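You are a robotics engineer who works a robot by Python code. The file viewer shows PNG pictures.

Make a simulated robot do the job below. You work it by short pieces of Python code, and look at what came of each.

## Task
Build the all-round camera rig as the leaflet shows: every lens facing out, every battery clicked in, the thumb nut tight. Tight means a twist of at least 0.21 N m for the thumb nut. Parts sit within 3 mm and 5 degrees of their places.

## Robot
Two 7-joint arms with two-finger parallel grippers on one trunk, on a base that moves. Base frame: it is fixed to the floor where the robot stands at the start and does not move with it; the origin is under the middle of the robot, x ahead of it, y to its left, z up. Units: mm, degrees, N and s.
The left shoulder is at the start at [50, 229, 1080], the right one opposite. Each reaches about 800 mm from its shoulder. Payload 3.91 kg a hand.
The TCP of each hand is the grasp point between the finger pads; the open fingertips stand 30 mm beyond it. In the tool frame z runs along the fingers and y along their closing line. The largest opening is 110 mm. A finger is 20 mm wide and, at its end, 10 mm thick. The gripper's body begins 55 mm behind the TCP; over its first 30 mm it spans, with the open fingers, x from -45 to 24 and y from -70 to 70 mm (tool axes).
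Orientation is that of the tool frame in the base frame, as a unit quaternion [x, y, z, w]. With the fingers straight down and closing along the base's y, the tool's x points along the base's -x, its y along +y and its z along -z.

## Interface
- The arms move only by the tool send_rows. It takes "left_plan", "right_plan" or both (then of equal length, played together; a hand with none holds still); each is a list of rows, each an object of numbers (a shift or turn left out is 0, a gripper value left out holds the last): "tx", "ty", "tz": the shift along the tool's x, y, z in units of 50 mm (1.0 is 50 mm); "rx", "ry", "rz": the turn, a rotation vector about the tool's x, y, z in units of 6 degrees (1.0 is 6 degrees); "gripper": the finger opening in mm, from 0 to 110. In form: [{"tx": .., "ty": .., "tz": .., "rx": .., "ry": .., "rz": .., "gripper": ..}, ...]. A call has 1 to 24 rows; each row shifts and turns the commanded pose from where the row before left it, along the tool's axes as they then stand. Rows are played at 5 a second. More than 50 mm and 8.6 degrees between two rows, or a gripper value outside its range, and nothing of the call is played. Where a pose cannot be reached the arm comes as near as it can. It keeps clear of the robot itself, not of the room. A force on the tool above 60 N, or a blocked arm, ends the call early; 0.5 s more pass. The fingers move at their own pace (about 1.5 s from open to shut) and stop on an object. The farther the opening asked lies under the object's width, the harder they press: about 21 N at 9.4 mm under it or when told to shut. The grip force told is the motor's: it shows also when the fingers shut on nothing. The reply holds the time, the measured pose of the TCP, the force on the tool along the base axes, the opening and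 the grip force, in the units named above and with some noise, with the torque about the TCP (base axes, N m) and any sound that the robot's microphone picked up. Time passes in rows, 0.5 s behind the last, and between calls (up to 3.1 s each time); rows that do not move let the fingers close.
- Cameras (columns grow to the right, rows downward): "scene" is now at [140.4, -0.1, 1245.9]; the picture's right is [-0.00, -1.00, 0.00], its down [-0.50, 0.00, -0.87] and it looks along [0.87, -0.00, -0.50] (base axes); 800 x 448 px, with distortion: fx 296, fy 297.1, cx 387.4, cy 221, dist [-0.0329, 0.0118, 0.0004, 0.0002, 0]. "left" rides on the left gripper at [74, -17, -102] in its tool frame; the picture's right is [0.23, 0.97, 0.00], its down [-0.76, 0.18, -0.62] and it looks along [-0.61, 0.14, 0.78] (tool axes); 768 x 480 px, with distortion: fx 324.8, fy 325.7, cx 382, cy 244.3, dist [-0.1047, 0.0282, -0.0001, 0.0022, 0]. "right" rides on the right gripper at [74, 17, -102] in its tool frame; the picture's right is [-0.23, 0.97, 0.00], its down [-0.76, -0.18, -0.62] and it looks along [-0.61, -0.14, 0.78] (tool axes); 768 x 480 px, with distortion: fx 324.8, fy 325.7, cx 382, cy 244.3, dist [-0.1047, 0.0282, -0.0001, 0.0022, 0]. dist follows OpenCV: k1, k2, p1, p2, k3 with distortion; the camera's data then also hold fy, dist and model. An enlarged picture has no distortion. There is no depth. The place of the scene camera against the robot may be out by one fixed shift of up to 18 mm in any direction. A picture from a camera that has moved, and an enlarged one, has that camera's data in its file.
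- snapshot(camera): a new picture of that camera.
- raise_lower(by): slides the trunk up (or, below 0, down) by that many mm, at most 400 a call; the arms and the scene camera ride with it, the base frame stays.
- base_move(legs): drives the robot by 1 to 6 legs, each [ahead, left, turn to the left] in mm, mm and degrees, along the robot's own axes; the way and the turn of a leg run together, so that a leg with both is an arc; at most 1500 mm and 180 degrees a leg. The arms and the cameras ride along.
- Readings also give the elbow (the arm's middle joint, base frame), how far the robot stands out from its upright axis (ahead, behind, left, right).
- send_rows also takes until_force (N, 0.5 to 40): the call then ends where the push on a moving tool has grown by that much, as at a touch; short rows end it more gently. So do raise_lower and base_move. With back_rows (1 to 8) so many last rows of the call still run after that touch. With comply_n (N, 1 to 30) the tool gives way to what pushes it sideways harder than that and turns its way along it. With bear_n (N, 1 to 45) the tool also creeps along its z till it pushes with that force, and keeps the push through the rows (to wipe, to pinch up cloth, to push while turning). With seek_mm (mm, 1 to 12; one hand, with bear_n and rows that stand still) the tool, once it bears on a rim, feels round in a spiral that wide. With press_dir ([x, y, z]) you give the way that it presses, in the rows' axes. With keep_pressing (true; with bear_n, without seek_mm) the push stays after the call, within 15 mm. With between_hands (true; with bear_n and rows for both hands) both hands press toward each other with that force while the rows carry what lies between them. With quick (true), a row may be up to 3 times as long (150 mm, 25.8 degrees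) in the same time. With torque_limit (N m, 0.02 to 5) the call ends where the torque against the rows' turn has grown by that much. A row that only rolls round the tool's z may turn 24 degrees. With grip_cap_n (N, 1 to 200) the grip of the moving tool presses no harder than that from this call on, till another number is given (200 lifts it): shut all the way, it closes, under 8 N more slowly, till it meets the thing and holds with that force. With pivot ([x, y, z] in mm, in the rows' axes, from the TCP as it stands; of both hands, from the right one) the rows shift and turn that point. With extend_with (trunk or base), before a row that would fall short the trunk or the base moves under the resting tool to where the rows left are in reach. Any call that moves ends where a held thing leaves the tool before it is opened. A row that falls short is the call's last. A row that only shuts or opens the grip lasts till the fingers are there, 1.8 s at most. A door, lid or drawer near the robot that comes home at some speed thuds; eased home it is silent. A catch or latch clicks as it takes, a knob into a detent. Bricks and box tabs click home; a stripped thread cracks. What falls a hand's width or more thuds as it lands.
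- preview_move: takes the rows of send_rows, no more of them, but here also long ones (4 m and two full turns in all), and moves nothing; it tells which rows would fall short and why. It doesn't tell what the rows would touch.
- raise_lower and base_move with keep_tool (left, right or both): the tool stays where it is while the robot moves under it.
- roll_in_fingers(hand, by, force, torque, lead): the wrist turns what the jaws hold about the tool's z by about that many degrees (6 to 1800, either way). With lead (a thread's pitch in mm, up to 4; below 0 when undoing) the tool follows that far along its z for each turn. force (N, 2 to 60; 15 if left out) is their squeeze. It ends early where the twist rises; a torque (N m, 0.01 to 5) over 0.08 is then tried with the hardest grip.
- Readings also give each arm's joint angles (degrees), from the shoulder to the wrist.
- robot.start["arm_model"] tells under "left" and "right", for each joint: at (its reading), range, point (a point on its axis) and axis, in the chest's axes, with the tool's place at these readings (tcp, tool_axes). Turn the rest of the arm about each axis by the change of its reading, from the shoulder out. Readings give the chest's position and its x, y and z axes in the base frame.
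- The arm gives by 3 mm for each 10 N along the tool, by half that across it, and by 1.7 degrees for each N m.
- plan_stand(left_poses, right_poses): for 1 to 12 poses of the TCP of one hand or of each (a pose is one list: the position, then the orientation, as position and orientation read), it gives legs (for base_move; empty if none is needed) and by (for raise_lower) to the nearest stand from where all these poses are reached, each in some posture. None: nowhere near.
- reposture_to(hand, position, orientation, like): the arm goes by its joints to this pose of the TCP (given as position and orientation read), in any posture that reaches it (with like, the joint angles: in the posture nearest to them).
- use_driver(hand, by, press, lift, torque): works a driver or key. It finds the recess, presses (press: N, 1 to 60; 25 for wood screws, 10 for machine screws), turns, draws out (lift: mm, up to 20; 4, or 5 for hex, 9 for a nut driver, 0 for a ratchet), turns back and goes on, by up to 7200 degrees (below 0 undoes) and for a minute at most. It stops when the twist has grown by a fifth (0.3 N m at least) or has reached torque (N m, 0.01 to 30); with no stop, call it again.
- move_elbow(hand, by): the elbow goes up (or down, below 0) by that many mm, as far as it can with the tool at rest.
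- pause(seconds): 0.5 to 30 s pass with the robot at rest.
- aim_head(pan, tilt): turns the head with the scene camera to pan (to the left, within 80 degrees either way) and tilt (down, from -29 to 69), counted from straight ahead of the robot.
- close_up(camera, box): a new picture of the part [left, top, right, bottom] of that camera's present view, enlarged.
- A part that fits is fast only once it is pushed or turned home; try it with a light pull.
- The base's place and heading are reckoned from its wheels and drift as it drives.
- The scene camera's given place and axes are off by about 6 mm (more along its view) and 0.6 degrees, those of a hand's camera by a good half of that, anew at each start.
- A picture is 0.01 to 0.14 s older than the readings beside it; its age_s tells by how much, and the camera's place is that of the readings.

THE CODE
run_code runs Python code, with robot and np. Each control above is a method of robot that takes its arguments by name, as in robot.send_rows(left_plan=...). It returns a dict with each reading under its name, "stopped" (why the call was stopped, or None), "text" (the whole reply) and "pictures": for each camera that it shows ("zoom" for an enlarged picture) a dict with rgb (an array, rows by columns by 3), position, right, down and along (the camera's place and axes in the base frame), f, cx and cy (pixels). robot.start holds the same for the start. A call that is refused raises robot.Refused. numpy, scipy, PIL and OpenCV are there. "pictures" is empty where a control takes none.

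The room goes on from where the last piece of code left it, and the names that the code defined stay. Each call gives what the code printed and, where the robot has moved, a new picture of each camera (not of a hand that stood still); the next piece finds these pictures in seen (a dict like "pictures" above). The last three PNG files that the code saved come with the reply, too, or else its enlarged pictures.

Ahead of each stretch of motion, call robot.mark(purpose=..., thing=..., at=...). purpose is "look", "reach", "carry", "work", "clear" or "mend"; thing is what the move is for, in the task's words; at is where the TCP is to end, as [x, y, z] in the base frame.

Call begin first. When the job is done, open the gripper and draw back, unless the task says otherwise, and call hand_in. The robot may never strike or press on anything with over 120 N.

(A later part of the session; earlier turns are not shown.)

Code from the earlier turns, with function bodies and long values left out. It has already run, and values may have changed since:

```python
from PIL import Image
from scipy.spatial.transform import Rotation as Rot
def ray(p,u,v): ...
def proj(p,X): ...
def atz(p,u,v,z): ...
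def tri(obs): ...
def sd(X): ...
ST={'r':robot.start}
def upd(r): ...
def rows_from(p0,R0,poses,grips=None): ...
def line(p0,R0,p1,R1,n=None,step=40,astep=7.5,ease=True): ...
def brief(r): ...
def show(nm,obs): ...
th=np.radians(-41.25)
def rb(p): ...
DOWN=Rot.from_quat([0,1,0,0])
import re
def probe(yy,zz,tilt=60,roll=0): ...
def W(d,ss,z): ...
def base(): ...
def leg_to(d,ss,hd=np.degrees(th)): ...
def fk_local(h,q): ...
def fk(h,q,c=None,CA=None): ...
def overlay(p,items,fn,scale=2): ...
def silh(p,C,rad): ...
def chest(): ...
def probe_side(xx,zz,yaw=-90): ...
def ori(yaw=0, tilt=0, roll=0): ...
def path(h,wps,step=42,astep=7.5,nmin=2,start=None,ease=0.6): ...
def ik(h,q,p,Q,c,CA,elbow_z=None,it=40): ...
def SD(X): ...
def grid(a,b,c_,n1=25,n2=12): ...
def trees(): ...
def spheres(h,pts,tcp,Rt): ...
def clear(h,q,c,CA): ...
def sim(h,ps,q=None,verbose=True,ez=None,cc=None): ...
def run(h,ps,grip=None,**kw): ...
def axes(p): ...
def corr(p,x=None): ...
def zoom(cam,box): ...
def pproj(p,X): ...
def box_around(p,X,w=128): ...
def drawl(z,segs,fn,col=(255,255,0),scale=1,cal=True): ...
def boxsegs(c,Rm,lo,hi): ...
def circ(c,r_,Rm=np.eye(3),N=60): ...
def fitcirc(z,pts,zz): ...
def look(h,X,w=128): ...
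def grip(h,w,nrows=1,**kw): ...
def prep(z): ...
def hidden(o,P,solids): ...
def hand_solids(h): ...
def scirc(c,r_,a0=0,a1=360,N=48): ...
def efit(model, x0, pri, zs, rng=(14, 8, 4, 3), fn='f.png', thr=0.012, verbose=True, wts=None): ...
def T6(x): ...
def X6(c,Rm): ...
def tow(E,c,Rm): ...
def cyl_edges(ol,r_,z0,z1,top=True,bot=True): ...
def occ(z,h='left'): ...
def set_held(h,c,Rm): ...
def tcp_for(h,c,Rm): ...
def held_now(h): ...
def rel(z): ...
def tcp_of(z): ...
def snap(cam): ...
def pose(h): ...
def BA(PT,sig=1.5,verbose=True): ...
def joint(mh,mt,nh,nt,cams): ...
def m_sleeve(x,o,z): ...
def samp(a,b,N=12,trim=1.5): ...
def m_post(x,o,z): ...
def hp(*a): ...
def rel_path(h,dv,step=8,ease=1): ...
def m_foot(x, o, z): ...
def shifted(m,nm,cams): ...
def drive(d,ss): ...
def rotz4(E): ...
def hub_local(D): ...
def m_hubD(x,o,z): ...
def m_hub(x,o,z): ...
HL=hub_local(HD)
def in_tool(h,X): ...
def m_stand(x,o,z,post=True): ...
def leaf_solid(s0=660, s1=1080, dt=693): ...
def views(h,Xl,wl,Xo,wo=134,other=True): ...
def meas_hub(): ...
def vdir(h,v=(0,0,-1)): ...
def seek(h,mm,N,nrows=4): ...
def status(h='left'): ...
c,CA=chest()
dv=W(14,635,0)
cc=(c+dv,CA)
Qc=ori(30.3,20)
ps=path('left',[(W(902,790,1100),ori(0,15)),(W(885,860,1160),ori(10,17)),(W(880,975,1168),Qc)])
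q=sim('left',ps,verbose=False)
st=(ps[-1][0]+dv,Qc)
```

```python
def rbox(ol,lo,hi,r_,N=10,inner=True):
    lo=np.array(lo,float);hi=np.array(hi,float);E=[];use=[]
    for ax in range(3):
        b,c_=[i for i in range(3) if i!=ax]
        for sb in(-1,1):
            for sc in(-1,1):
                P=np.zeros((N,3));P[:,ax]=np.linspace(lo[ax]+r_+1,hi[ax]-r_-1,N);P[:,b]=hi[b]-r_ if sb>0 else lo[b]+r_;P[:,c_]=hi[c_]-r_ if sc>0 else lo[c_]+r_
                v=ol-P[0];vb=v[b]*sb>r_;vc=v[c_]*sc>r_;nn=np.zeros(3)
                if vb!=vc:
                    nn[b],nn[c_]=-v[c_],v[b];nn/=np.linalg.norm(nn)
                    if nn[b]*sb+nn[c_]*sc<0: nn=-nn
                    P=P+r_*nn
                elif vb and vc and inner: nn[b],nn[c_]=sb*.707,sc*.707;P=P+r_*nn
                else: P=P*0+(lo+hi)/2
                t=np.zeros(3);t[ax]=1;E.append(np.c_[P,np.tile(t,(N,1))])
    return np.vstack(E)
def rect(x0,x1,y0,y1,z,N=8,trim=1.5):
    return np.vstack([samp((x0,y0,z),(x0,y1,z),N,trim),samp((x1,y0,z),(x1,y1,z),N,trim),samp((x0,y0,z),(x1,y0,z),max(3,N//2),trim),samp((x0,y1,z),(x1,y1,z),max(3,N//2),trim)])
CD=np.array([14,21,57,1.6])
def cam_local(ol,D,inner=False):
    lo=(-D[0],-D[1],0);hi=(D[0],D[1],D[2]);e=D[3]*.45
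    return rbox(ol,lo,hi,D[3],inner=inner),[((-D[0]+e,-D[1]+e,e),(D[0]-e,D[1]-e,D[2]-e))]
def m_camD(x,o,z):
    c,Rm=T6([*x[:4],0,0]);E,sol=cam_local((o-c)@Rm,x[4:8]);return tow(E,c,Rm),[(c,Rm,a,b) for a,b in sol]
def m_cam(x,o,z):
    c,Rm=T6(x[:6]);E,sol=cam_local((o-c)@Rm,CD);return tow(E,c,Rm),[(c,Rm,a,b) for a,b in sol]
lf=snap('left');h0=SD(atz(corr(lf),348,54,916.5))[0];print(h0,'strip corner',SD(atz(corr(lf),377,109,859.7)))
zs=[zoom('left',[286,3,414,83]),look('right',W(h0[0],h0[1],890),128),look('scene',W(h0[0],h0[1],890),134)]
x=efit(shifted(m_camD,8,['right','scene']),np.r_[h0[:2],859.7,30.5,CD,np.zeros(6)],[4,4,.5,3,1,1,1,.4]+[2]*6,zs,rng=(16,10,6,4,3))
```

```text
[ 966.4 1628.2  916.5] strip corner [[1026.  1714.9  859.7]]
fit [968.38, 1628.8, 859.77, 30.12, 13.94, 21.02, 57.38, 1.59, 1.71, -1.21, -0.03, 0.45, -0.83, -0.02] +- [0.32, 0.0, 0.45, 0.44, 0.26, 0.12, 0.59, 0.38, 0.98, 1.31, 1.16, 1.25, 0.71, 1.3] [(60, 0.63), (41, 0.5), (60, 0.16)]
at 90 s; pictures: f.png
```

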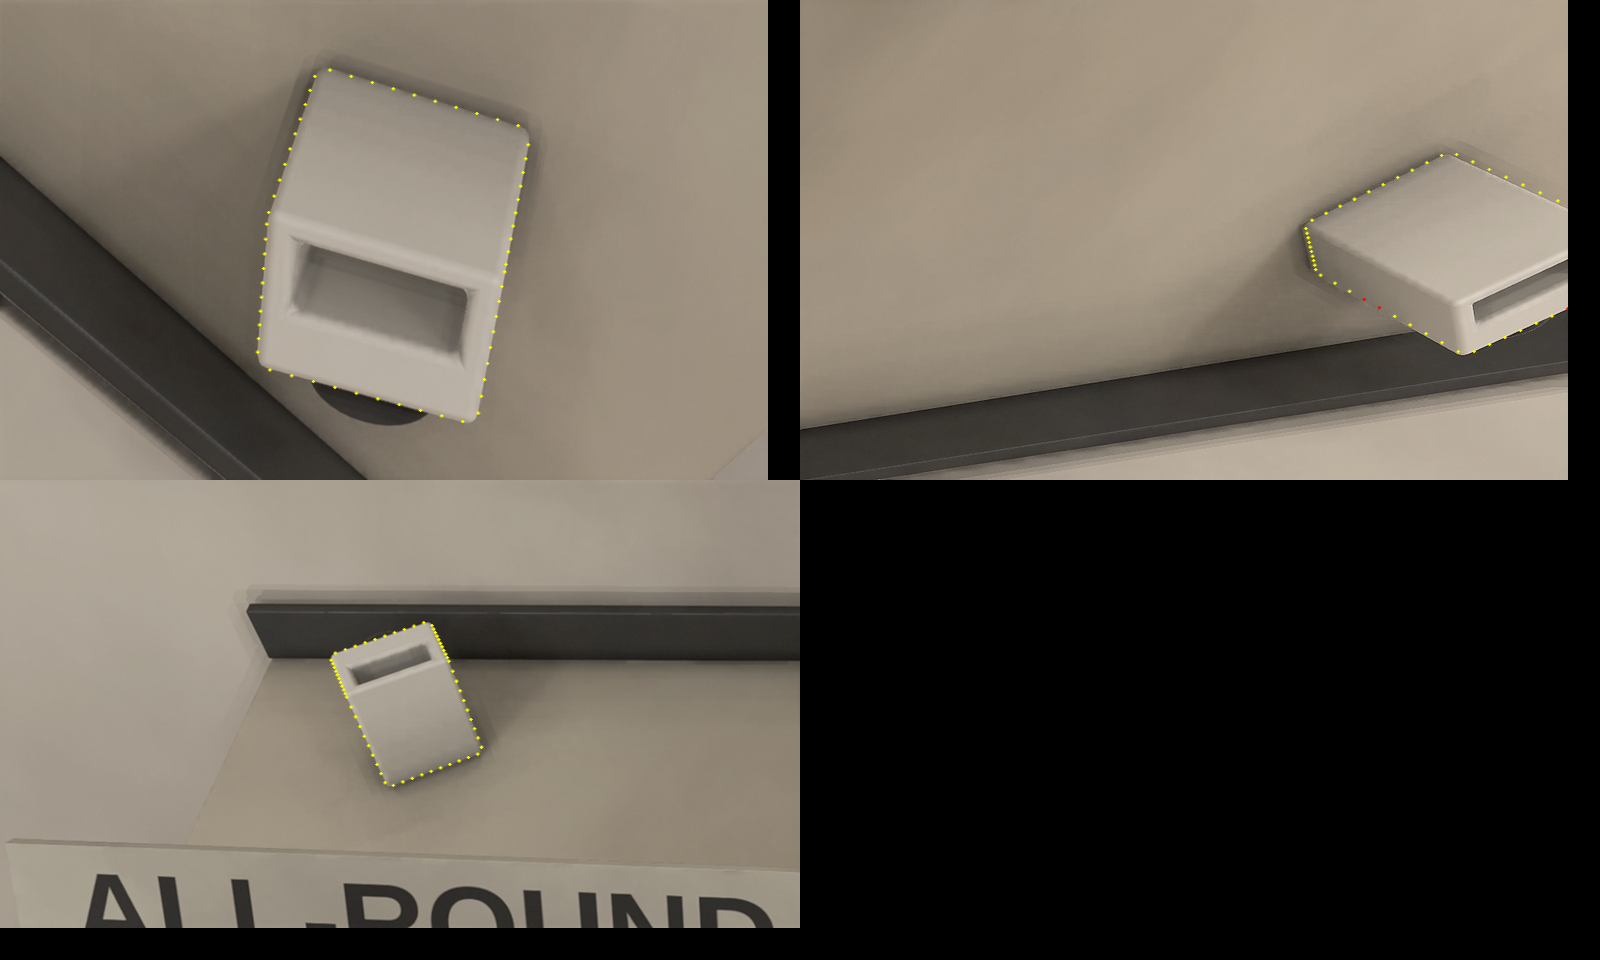

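```python
CD=np.array([14,21,57.4,1.6]);OFF=np.array([-11.5,0,0.]);cp=x[:4].copy()
Qc=ori(cp[3],20);G=W(cp[0],cp[1],917.1-10)-Qc.apply([0,0,18])
ps=path('left',[(G+W(-20,-8,130),Qc),(G+W(-2,-1,48),Qc)]);sim('left',ps[-1:])
r=run('left',ps,grip=64)
zs=[occ(look('left',W(cp[0],cp[1],895),200))]
x=efit(m_cam,np.r_[cp[:2],859.7,cp[3],0,0],[3,3,1,2,.2,.2],zs,rng=(14,8,4,3))
print('strip corner',SD(atz(corr(snap('left')),*proj(corr(snap('left')),W(1026,1715,859.7))[0],859.7)))
```

```text
0 [ 961. 1625.  972.] err 0.0 (103, 'rigleaf', 'fore') wall (19, 'body') elb [ 654. 1708. 1268.] [  90.   30. -117.   62.   83.  -57.   69.]
left t 91.6 | tcp [ 959.9 1624.7  970.8] yaw,tilt,roll [30.47, 19.86, -0.06] open 64.4 grip 0.1 F [ 0.6 -0.  -0.4] T [0.02, -0.02, 0.01]
   q [88.8, 30.2, -115.9, 61.8, 82.1, -57.6, 69.0] clear ((101, 'rigleaf', 'fore'), (20, 'body'), array([ 653.5, 1708. , 1264.7])) chest [ 328.4 1337.3 1279.2]
fit [968.53, 1629.68, 859.7, 29.71, 0.0, -0.04] +- [0.18, 0.19, 0.28, 0.38, 0.18, 0.15] [(59, 0.14)]
strip corner [[1026.  1715.   859.7]]
at 92 s; pictures: scene, left, f.png
```

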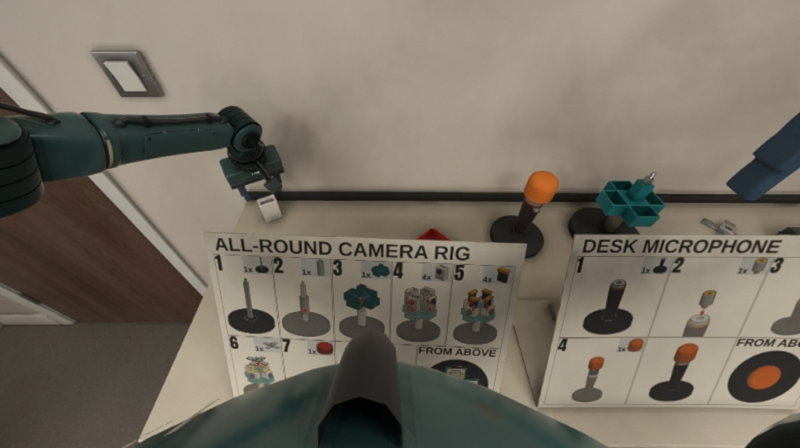

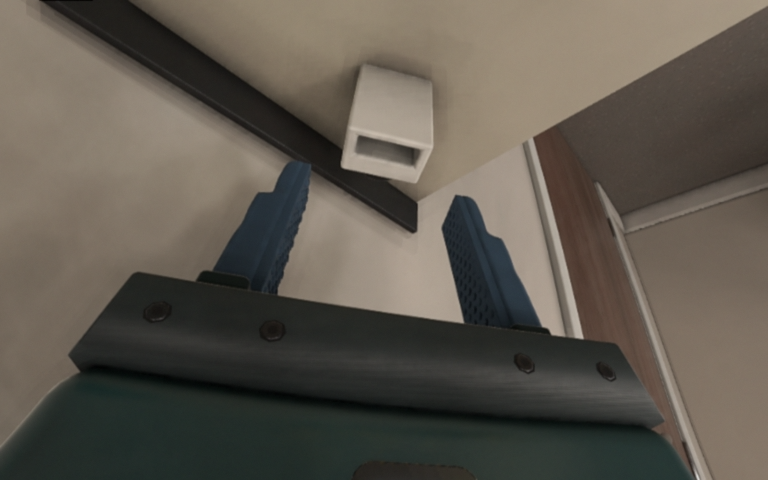

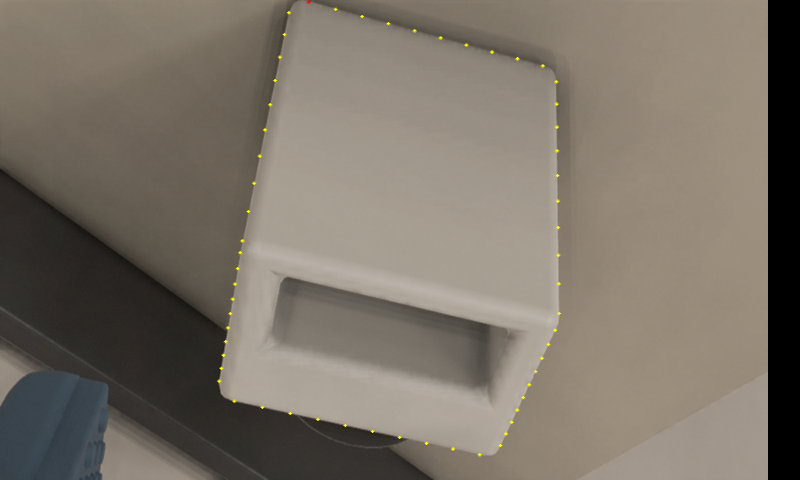

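```python
c_,Rm=T6(x)
for u,v,dz in[(272,271,0),(528,331,0),(492,404,0),(258,349,0),(288,277,0),(507,329,0),(275,342,2),(489,390,2),(400,298,0),(380,384,0),(380,372,2)]:
    print((u,v),(atz(corr(zs[0]),u,v,917.1-dz)-c_)@Rm)
cp=x[:4].copy();Qc=ori(cp[3],20);G=W(cp[0],cp[1],917.1-10)-Qc.apply([0,0,18])
r=run('left',path('left',[(G+[0,0,30],Qc),(G,Qc)],step=16),grip=58)
zs=[occ(look('left',W(cp[0],cp[1],895),260))]
x=efit(m_cam,np.r_[cp[:2],859.7,cp[3],0,0],[3,3,1.5,2,.2,.2],zs,rng=(14,8,4,3))
o=in_tool('left',W(x[0],x[1],x[2]+47.4));print('in tool',o)
if abs(o[1])<2.5 and abs(o[0])<4: r=grip('left',0)
```

```text
(272, 271) [-11.  -16.6  57.4]
(528, 331) [-11.1  17.3  57.4]
(492, 404) [ 2.7 16.9 57.4]
(258, 349) [  2.4 -16.5  57.4]
(288, 277) [-10.7 -14.5  57.4]
(507, 329) [-10.7  14.6  57.4]
(275, 342) [  2.3 -14.4  55.4]
(489, 390) [ 2.2 16.3 55.4]
(400, 298) [-11.5  -0.   57.4]
(380, 384) [ 3.7  0.9 57.4]
(380, 372) [ 3.4  0.7 55.4]
left t 92.7 | tcp [ 965.  1626.   925.5] yaw,tilt,roll [29.39, 20.02, 0.51] open 57.8 grip 0.0 F [ 0.3  0.9 -0.7] T [-0.01, 0.01, -0.03]
   q [82.7, 27.1, -115.1, 54.7, 80.9, -53.7, 66.5] clear ((77, 'rigleaf', 'fore'), (16, 'body'), array([ 657.9, 1692.8, 1234.7])) chest [ 328.5 1337.3 1279.2]
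fit [968.62, 1629.26, 859.44, 29.48, 0.03, 0.0] +- [0.19, 0.2, 0.22, 0.46, 0.19, 0.15] [(59, 0.17)]
in tool [ 1.9  0.9 19.1]
left t 93.7 | tcp [ 965.  1626.1  925.6] yaw,tilt,roll [29.39, 20.05, 0.48] open 41.6 grip 20.7 F [ 0.1  0.1 -0.7] T [0.02, 0.0, 0.02]
   q [82.8, 27.1, -115.1, 54.8, 80.9, -53.7, 66.5] clear ((77, 'rigleaf', 'fore'), (16, 'body'), array([ 657.9, 1692.8, 1235.2])) chest [ 328.5 1337.3 1279.2]
   >> left_mean force: [0.18, -0.17, 0.07]
   >> right_mean force: [0.18, -0.23, -0.01]
at 94 s; pictures: scene, left, f.png
```

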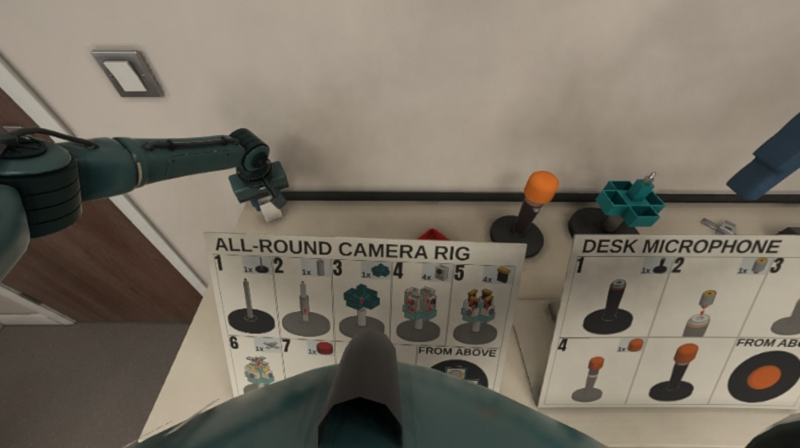

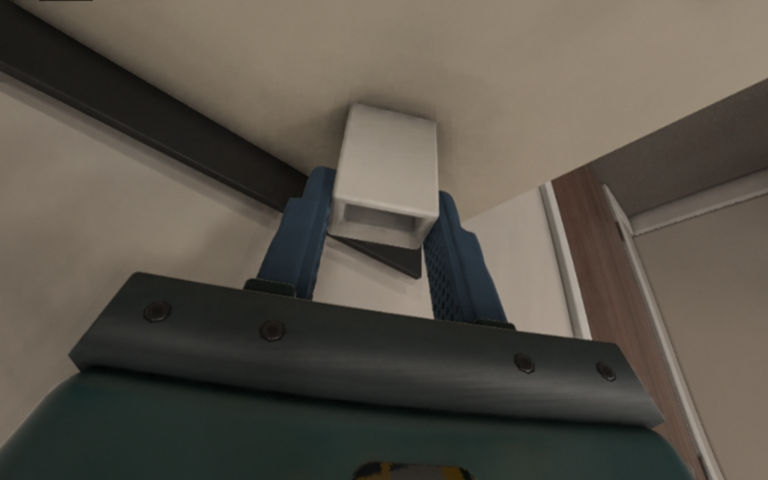

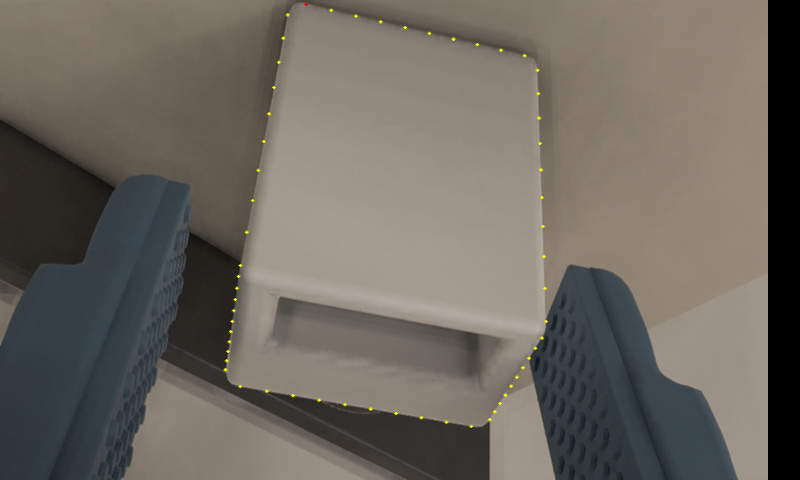

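```python
set_held('left',*T6(x))
robot.mark(purpose='carry',thing='camera',at=W(942,790,1026).tolist())
ps=path('left',[hp(962,1626,905,29.5,0,0),hp(935,1560,1030,14,0,0),hp(925,1455,1100,0,0,0)]);sim('left',ps[-1:])
r=run('left',ps)
OFF=np.array([-12,-10,0.]);r=drive(325,700)
```

```text
0 [ 920. 1454. 1166.] err 0.0 (142, 'rigleaf', 'cam') wall (89, 'body') elb [ 655. 1676. 1364.] [ 108.   24. -106.   79.   91.  -73.   55.]
left t 95.8 | tcp [ 919.2 1454.3 1164.6] yaw,tilt,roll [-0.27, 20.41, 0.18] open 41.6 grip 21.0 F [ 0.4  0.2 -1.1] T [0.0, 0.01, 0.04]
   q [109.2, 24.3, -107.4, 80.1, 92.1, -72.2, 55.2] clear ((139, 'rigleaf', 'cam'), (90, 'body'), array([ 653.3, 1678.1, 1366.7])) chest [ 328.6 1337.5 1276.8]
left t 101.8 | tcp [ 917.6  826.6 1164.3] yaw,tilt,roll [-0.0, 20.35, 0.19] open 41.6 grip 20.4 F [-0.8 -0.4 -0.9] T [0.03, -0.02, 0.0]
   q [109.1, 24.4, -107.4, 80.2, 92.1, -72.1, 55.2] clear ((136, 'micleaf', 'cam'), (94, 'body'), array([ 648.9, 1050.9, 1366.7])) chest [ 325.8  708.2 1277.5]
base [328.8 706.    0. ] -40.9
at 102 s; pictures: scene, right, left
```

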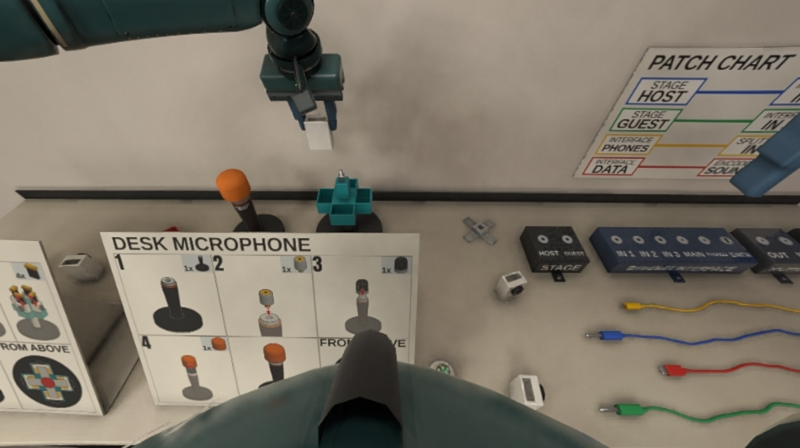

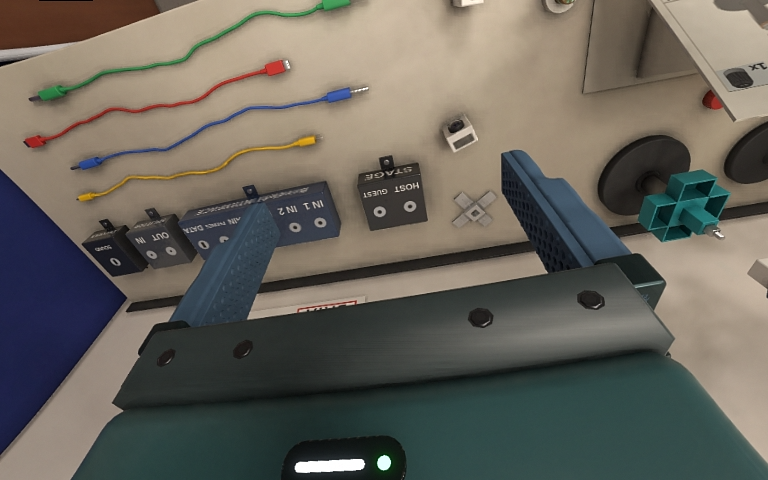

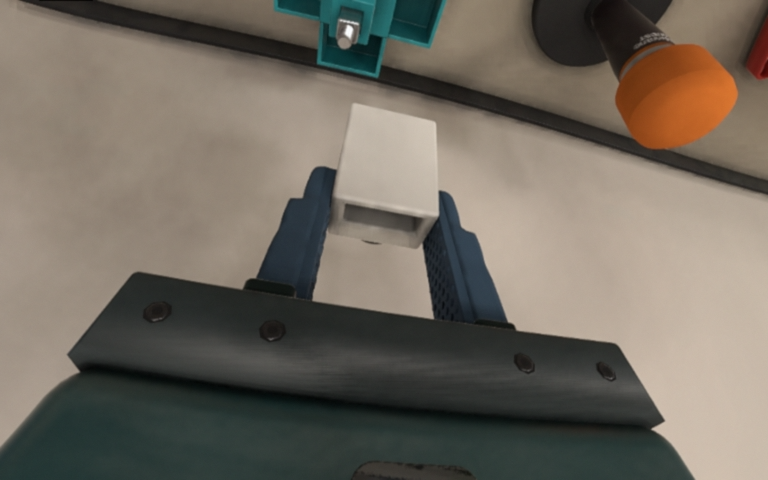

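```python
def m_rig(x,o,z):
    c,Rm=T6([*x[:4],0,0]);E=tow(HL[0],c,Rm);sol=[(c,Rm,lo,hi) for lo,hi in HL[1]]
    E=np.vstack([E,tow(scirc([0,0,99.4],2.8,N=16),c,Rm)]);sol+=[(c,Rm,(-5.5,-5.5,0),(5.5,5.5,85.2)),(c,Rm,(-3.6,-3.6,0),(3.6,3.6,98.9))]
    return E,sol
def find_rig(uv_scene,z=1056.7):
    return SD(atz(corr(snap('scene')),*uv_scene,z))[0]
g=SD(atz(corr(snap('left')),345,43,1056.7))[0];print(g)
zs=[occ(zoom('left',[255,0,465,131])),occ(zoom('left',[255,95,515,258]))]+views('left',[],[],W(g[0],g[1],1040),190)
h0=held_now('left');xs=efit(m_cam,h0,[1,1,1,.5,1,.5],zs[1:2],fn=None);print(np.round(h0,2))
x=efit(joint(m_cam,m_rig,6,4,['right','scene']),np.r_[xs,g[:2],957.4,0,0,-1.2,0,-1,.7,.5],[.5,.5,.5,.3,.5,.3,4,4,1,2]+[2]*6,zs,rng=(16,10,6,4,3))
print('edge',SD(atz(corr(snap('right')),0,66,859.7)),SD(atz(corr(snap('right')),200,4,859.7)))
```

```text
[ 904.2  796.  1056.7]
fit [922.94, 826.52, 1097.78, 0.01, -0.27, -0.17] +- [0.27, 0.2, 0.31, 0.4, 0.57, 0.28] [(39, 0.17)]
[ 922.6  827.2 1098.2   -0.    -0.3   -0.3]
fit [922.81, 826.54, 1098.0, 0.07, -0.28, -0.17, 904.83, 795.05, 957.71, 0.1, -1.01, -3.71, 3.27, -2.9, 0.02, 2.19] +- [0.21, 0.14, 0.26, 0.25, 0.4, 0.2, 0.18, 0.08, 0.32, 0.09, 0.48, 0.62, 0.54, 0.78, 0.2, 0.75] [(169, 0.8), (40, 0.43), (354, 0.36), (384, 0.38)]
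edge [[ 479.8 -238.7  859.7]] [[488.1 121.5 859.7]]
at 102 s; pictures: f.png
```

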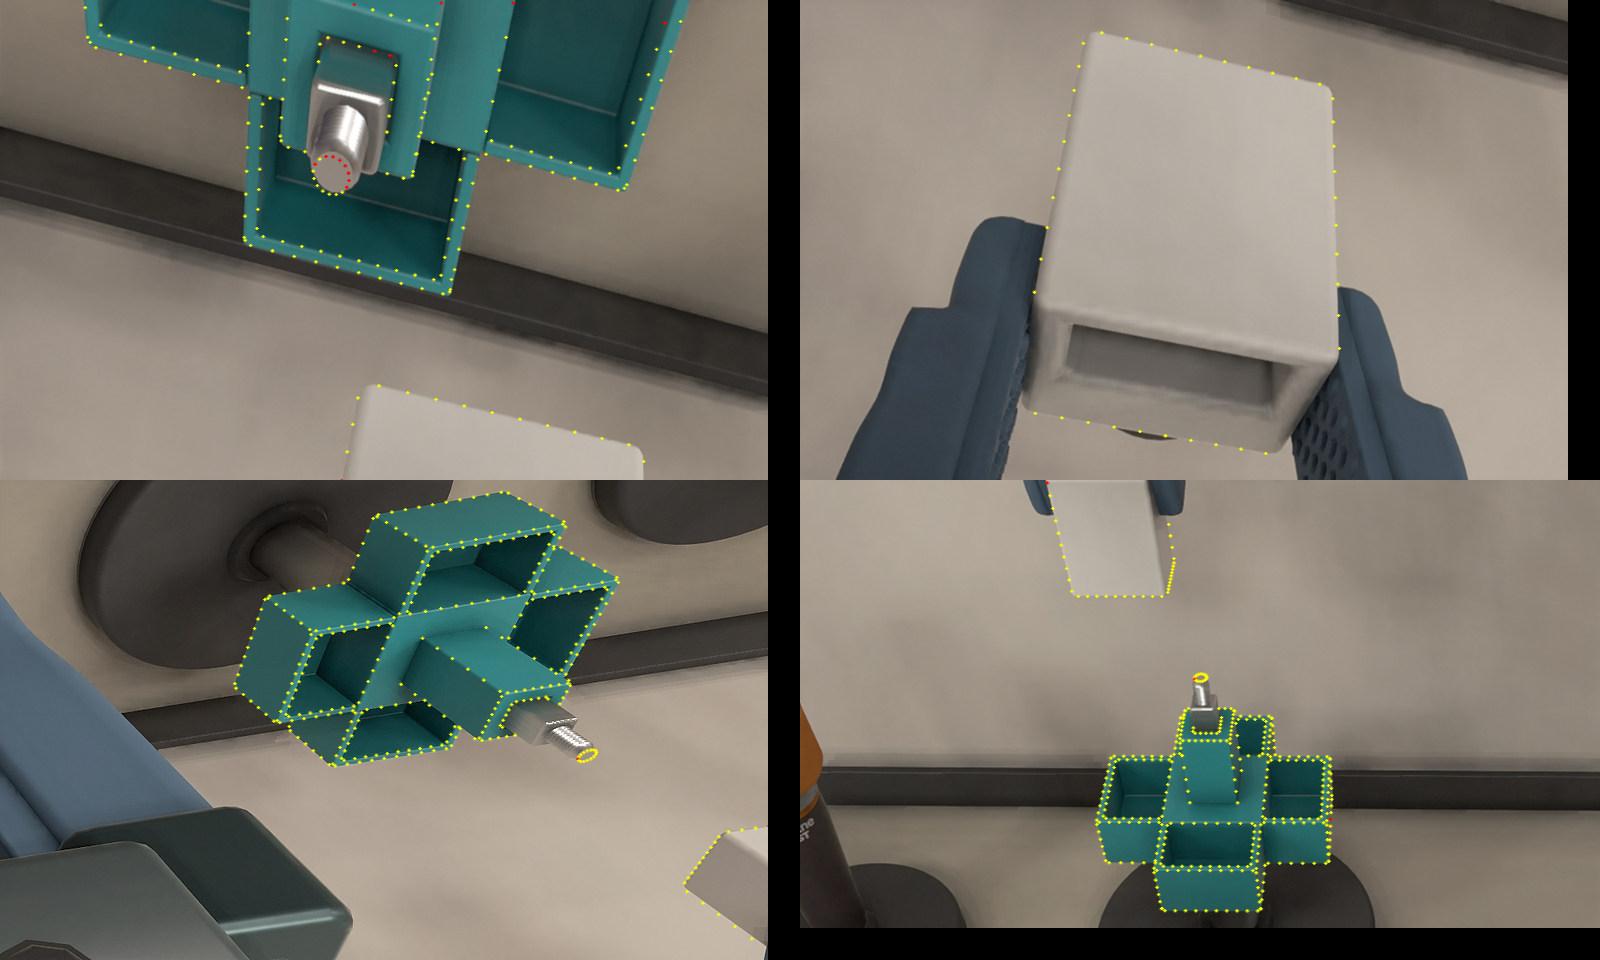

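```python
set_held('left',*T6(x[:6]));RG=x[6:10].copy();OFF=np.array([RG[0]-919,RG[1]-800,0])
def pocket(k,RG_=None,rad=39.4):
    g=RG if RG_ is None else RG_;a=np.radians(g[3]+90*k);return g[0]+rad*np.cos(a),g[1]+rad*np.sin(a),g[3]+90*k
a,b,yw=pocket(0)
ps=path('left',[hp(a,b+3,1065,yw,0,0),hp(a,b,RG[2]+29+10,yw,0,0)],step=25);sim('left',ps[-1:])
r=run('left',ps)
def meas_cam(k,mrig=None,w=330):
    h0=held_now('left');X=W(*h0[:3])
    zs=[occ(look('left',X+[0,0,8],w))]+views('left',[],[],X+[0,0,5],150)
    x=efit(joint(m_cam,mrig or m_rig,6,4,['right','scene']),np.r_[h0,RG,0,-2,1,-1.5,.5,1],[.6,.6,.6,.4,.5,.3,3,3,1.5,1.5]+[2.5]*6,zs,rng=(16,10,6,4,3))
    a,b,yw=pocket(k,x[6:10]);print('miss',np.round([a-x[0],b-x[1]],2).tolist(),'yaw',round((yw-x[3]+180)%360-180,2),'tilt',np.round(x[4:6],2).tolist(),'above rim',round(x[2]-x[8]-29,2));return x
x=meas_cam(0)
```

```text
0 [ 939.  795. 1063.] err 0.0 (111, 'micleaf', 'cam') wall (67, 'body') elb [ 674. 1007. 1314.] [  98.   16. -111.   70.   87.  -63.   57.]
left t 103.4 | tcp [ 939.4  794.5 1064.9] yaw,tilt,roll [0.15, 20.27, 0.19] open 41.6 grip 21.0 F [-0.5 -0.3 -0.1] T [-0.01, 0.0, 0.0]
   q [98.0, 16.6, -110.5, 71.5, 85.8, -63.8, 57.6] clear ((110, 'micleaf', 'cam'), (68, 'body'), array([ 675.4, 1008.2, 1314.8])) chest [ 327.6  705.5 1279.6]
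fit [944.33, 794.43, 998.81, 0.2, -0.13, -0.14, 905.36, 795.17, 958.86, 0.15, -2.72, -2.95, -0.54, -3.42, -0.22, 1.02] +- [0.32, 0.17, 0.26, 0.36, 0.4, 0.22, 0.18, 0.08, 0.26, 0.09, 0.53, 0.58, 0.58, 0.81, 0.18, 0.79] [(166, 0.4), (291, 0.32), (347, 0.38)]
miss [0.43, 0.84] yaw -0.05 tilt [-0.13, -0.14] above rim 10.95
at 103 s; pictures: scene, left, f.png
```

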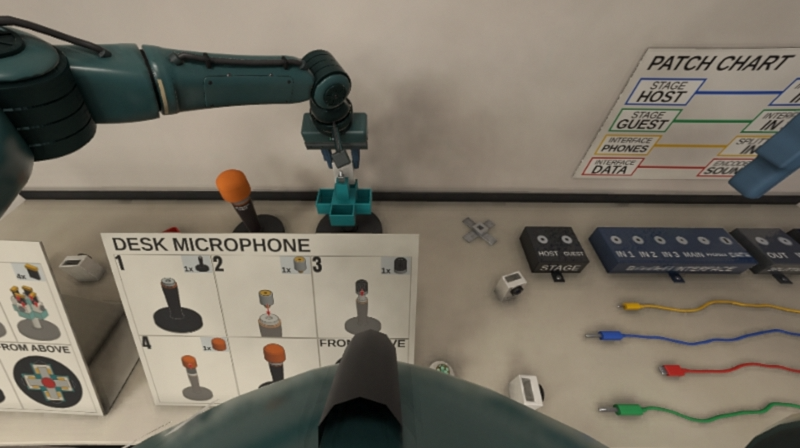

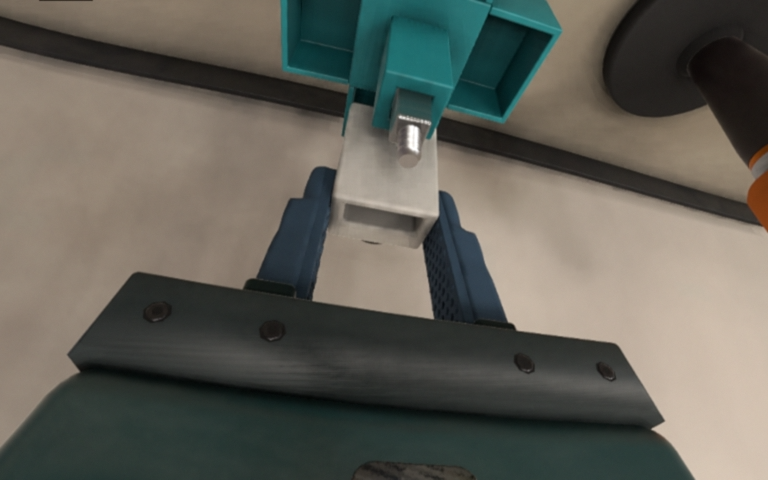

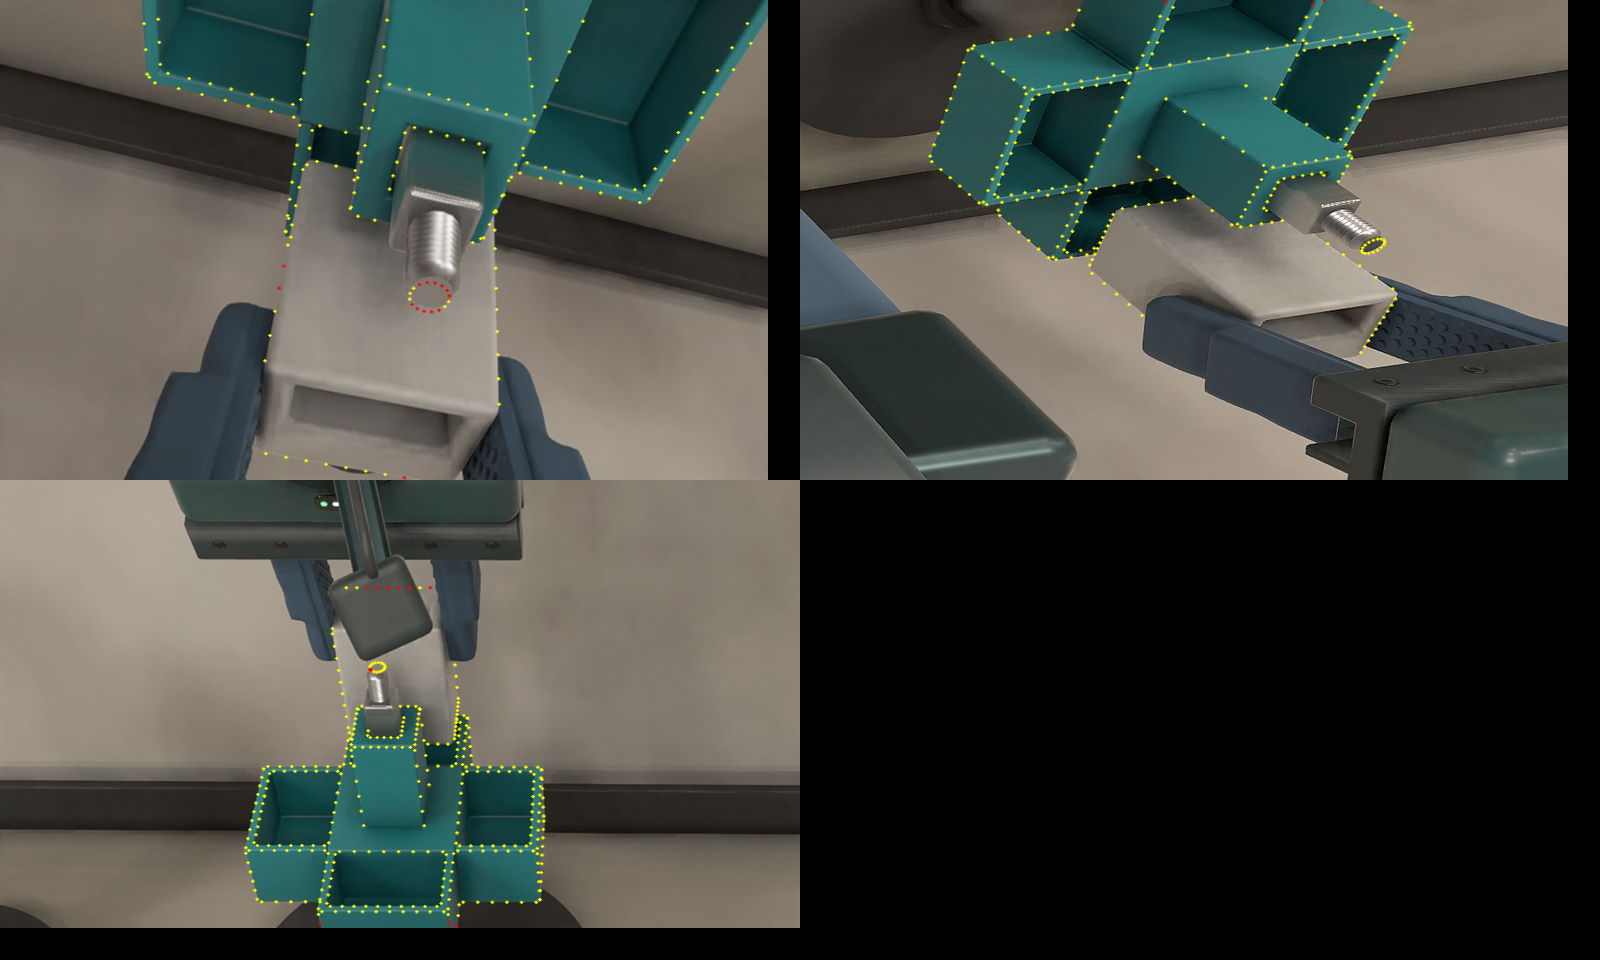

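```python
def lower(h,dd,ds,dz,F=6,step=4,dyaw=0):
    p,Q=pose(h);Q2=Rot.from_euler('z',dyaw,degrees=True)*Q
    r=run(h,path(h,[(p+W(dd,ds,-4),Q2),(p+W(dd,ds,-dz),Q2)],step=step,ease=1),until_force=F);hn=held_now(h);print('held',np.round(hn,2).tolist());return r,hn
set_held('left',*T6(x[:6]));RG=x[6:10].copy()
r,hn=lower('left',.45,.85,43);print('above hub bottom',hn[2]-RG[2])
```

```text
left t 106.2 | tcp [ 938.4  794.9 1028.7] yaw,tilt,roll [0.1, 20.23, 0.13] open 41.6 grip 20.4 F [ 0.4  0.3 -0.8] T [-0.01, 0.0, -0.02]
   q [95.5, 15.6, -113.1, 70.1, 84.7, -60.1, 58.5] clear ((109, 'micleaf', 'cam'), (68, 'body'), array([ 676.3, 1003.1, 1295.6])) chest [ 326.1  705.3 1274.2]
   >> stopped in row 11 (left hand): the force on the tool changed by as much as was asked; the commanded pose now lies on the row's line, as far along as the tool got
held [943.24, 794.74, 962.62, 0.13, -0.1, -0.2]
above hub bottom 3.7590608686123232
at 106 s; pictures: scene, left
```

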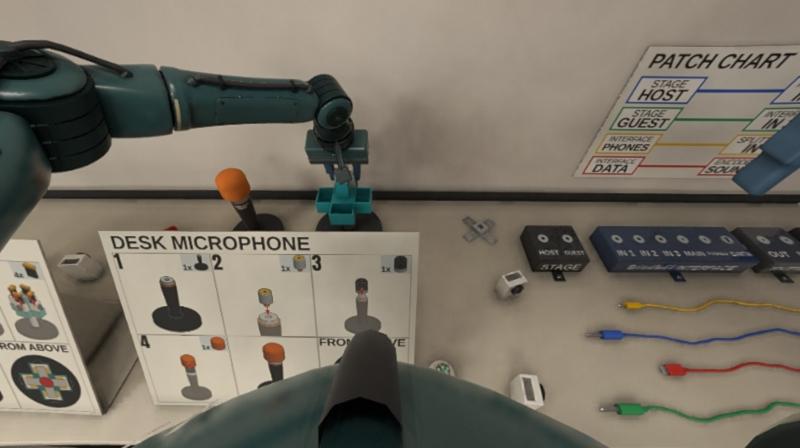

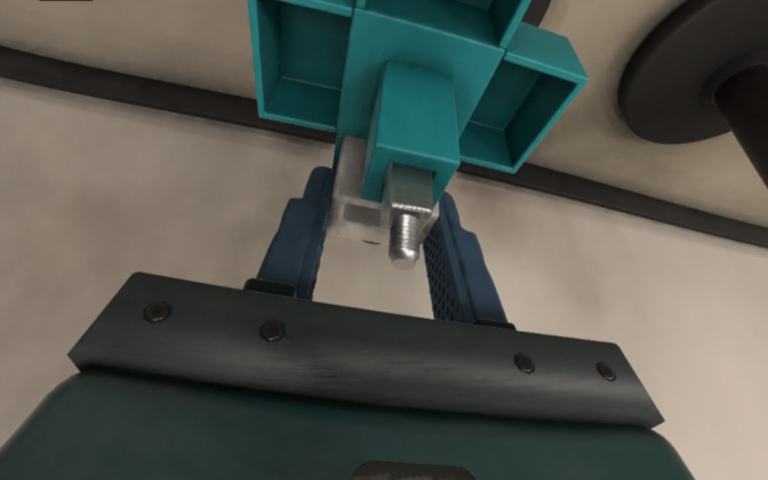

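```python
x=meas_cam(0,w=400)
z=zoom('left',[230,0,420,140]);c_,Rm=T6([*x[6:10],0,0]);sg=[]
for zf,col in((3,(255,255,0)),(5,(255,0,0))):
    sg.append((c_+np.array([[-21.5,-24.85,zf],[21.5,-24.85,zf],[21.5,-53.9,zf],[-21.5,-53.9,zf]])@Rm.T,col))
drawl(z,sg,'g.png')
E1=zoom('scene',[20,215,154,290]);Image.fromarray(E1['rgb']).save('h.png')
```

```text
fit [943.13, 794.74, 962.66, 0.16, -0.13, -0.19, 903.59, 795.25, 959.01, -0.06, -1.3, -3.2, -0.57, -2.26, -0.3, 1.26] +- [0.45, 0.26, 0.28, 0.39, 0.46, 0.27, 0.11, 0.07, 0.15, 0.08, 0.48, 0.56, 0.56, 0.78, 0.18, 0.77] [(190, 0.39), (306, 0.3), (327, 0.41)]
miss [-0.14, 0.46] yaw -0.23 tilt [-0.13, -0.19] above rim -25.35
at 106 s; pictures: f.png, g.png, h.png
```

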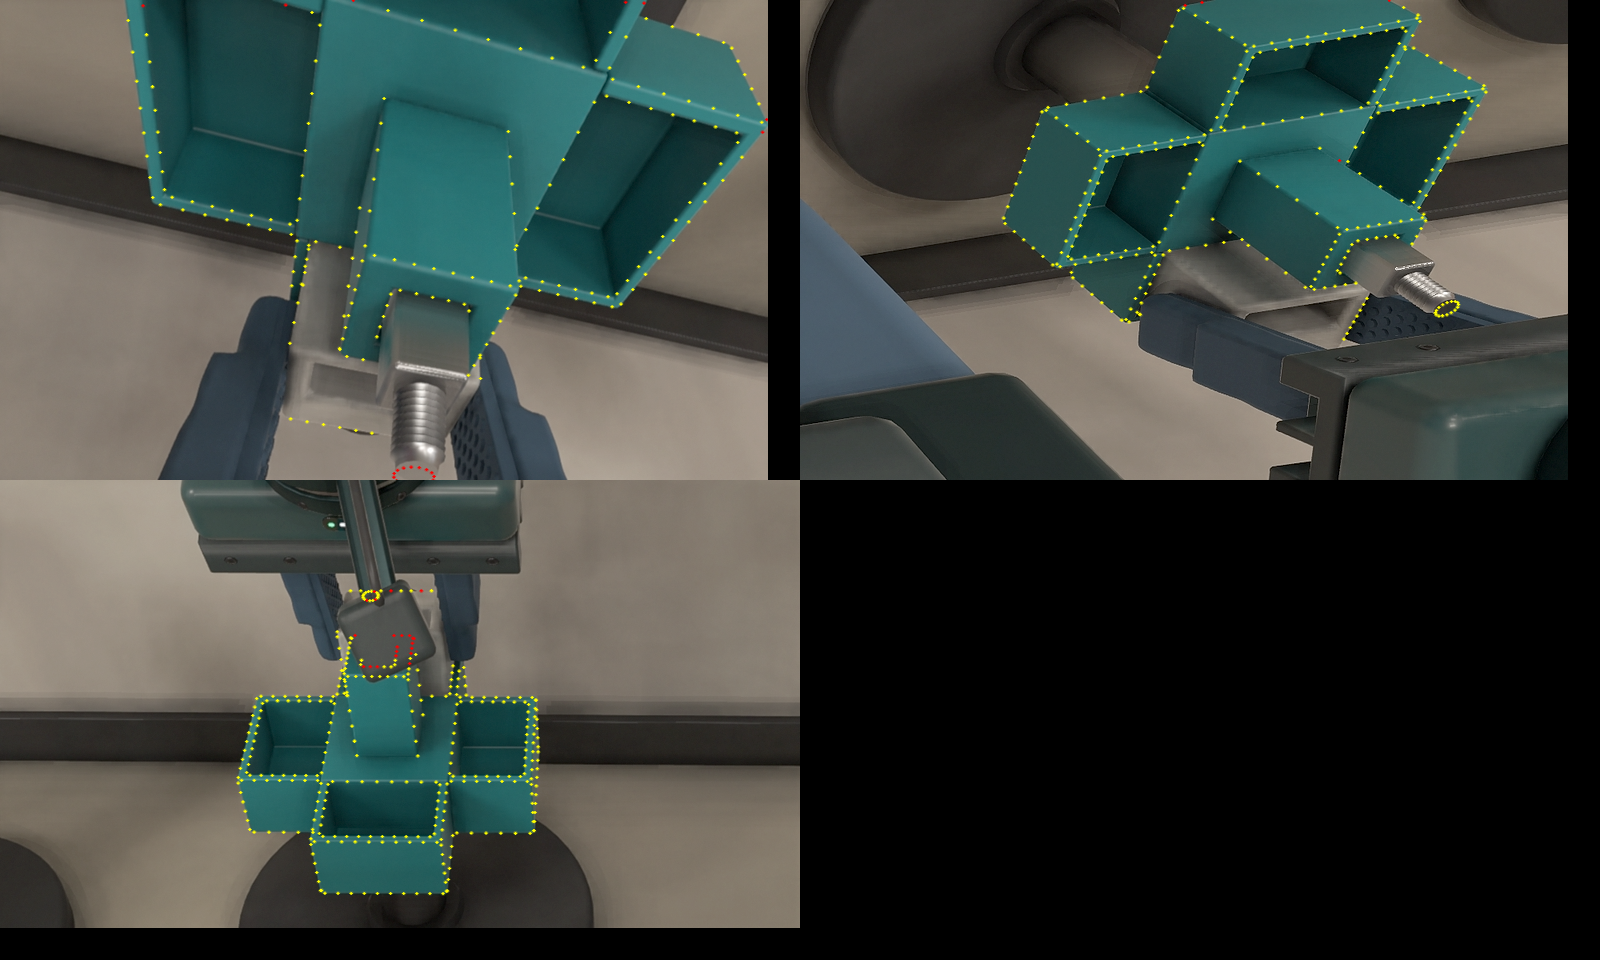

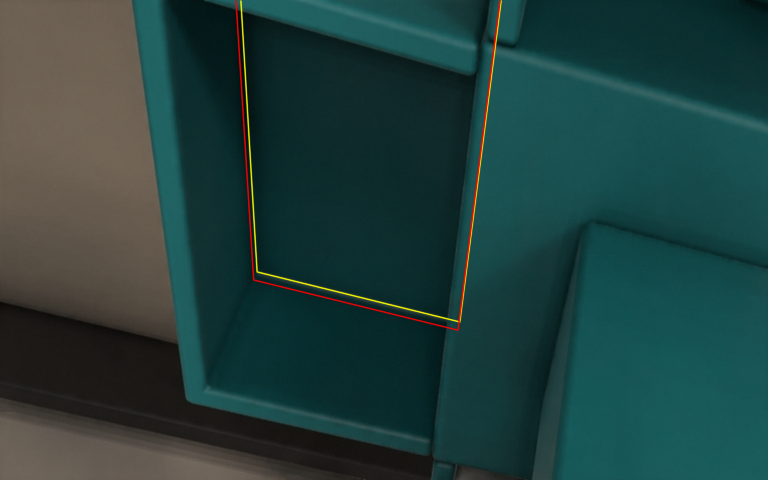

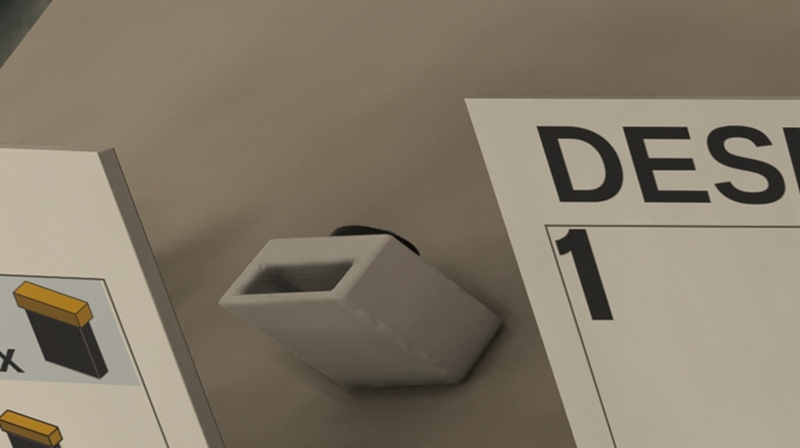

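```python
RG=x[6:10].copy()
robot.mark(purpose='clear',thing='camera',at=W(930,790,1110).tolist())
r=grip('left',58)
E1=zoom('scene',[20,215,154,290])
def T(z,pts,zz): return [SD(atz(corr(z),u,v,zz))[0] for u,v in pts]
k4=T(E1,[(220,302),(272,238),(392,234),(343,298)],917);print(k4)
g=np.mean(k4,0)
c4=efit(m_cam,[g[0],g[1],859.7,0,0,0],[5,5,.3,10,.05,.05],[E1],rng=(16,10,6,4,3),fn=None)
sc=snap('scene');g2=SD(atz(corr(sc),513,277,917))[0];g1=SD(atz(corr(sc),527,390,917))[0];print(g1,g2)
E2=[look('scene',W(g2[0],g2[1],890),134),look('right',W(g2[0],g2[1],890),128)];E3=[look('scene',W(g1[0],g1[1],890),134)]
c2=efit(m_cam,[g2[0],g2[1],859.7,205,0,0],[5,5,1,15,.05,.05],E2,rng=(24,16,10,6,4,3),fn='g.png')
c1=efit(m_cam,[g1[0],g1[1],859.7,270,0,0],[5,5,.3,15,.05,.05],E3,rng=(30,20,10,6,4,3),fn='h.png')
z=zoom('scene',[20,230,220,420]);Image.fromarray(z['rgb']).save('i.png');E4=z
```

```text
left t 107.0 | tcp [ 938.3  795.1 1027.9] yaw,tilt,roll [0.07, 20.14, 0.21] open 57.6 grip 0.0 F [ 0.6 -0.5  0.2] T [0.0, 0.0, 0.03]
   q [95.5, 15.8, -113.2, 70.3, 84.7, -60.0, 58.5] clear ((109, 'micleaf', 'cam'), (69, 'body'), array([ 676.2, 1004.1, 1295.6])) chest [ 326.2  705.3 1274.3]
   >> left_mean force: [0.09, -0.12, 0.28]
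   >> right_mean force: [0.0, -0.07, 0.03]
[array([ 769.6, 1371.9,  917. ]), array([ 796.3, 1373.9,  917. ]), array([ 798.2, 1332.9,  917. ]), array([ 771.4, 1331.1,  917. ])]
fit [784.24, 1354.28, 859.67, 2.34, -0.0, 0.0] +- [0.29, 0.5, 0.3, 0.9, 0.05, 0.05] [(59, 0.62)]
[550.7 490.7 917. ] [748.1 457.  917. ]
fit [746.24, 453.42, 858.66, 198.8, 0.0, 0.0] +- [0.21, 0.12, 0.47, 0.54, 0.05, 0.05] [(58, 0.81), (59, 0.24)]
fit [552.06, 483.2, 859.69, 265.47, -0.0, -0.0] +- [0.17, 0.24, 0.3, 1.08, 0.05, 0.05] [(45, 0.34)]
at 107 s; pictures: scene, left, g.png, h.png, i.png
```

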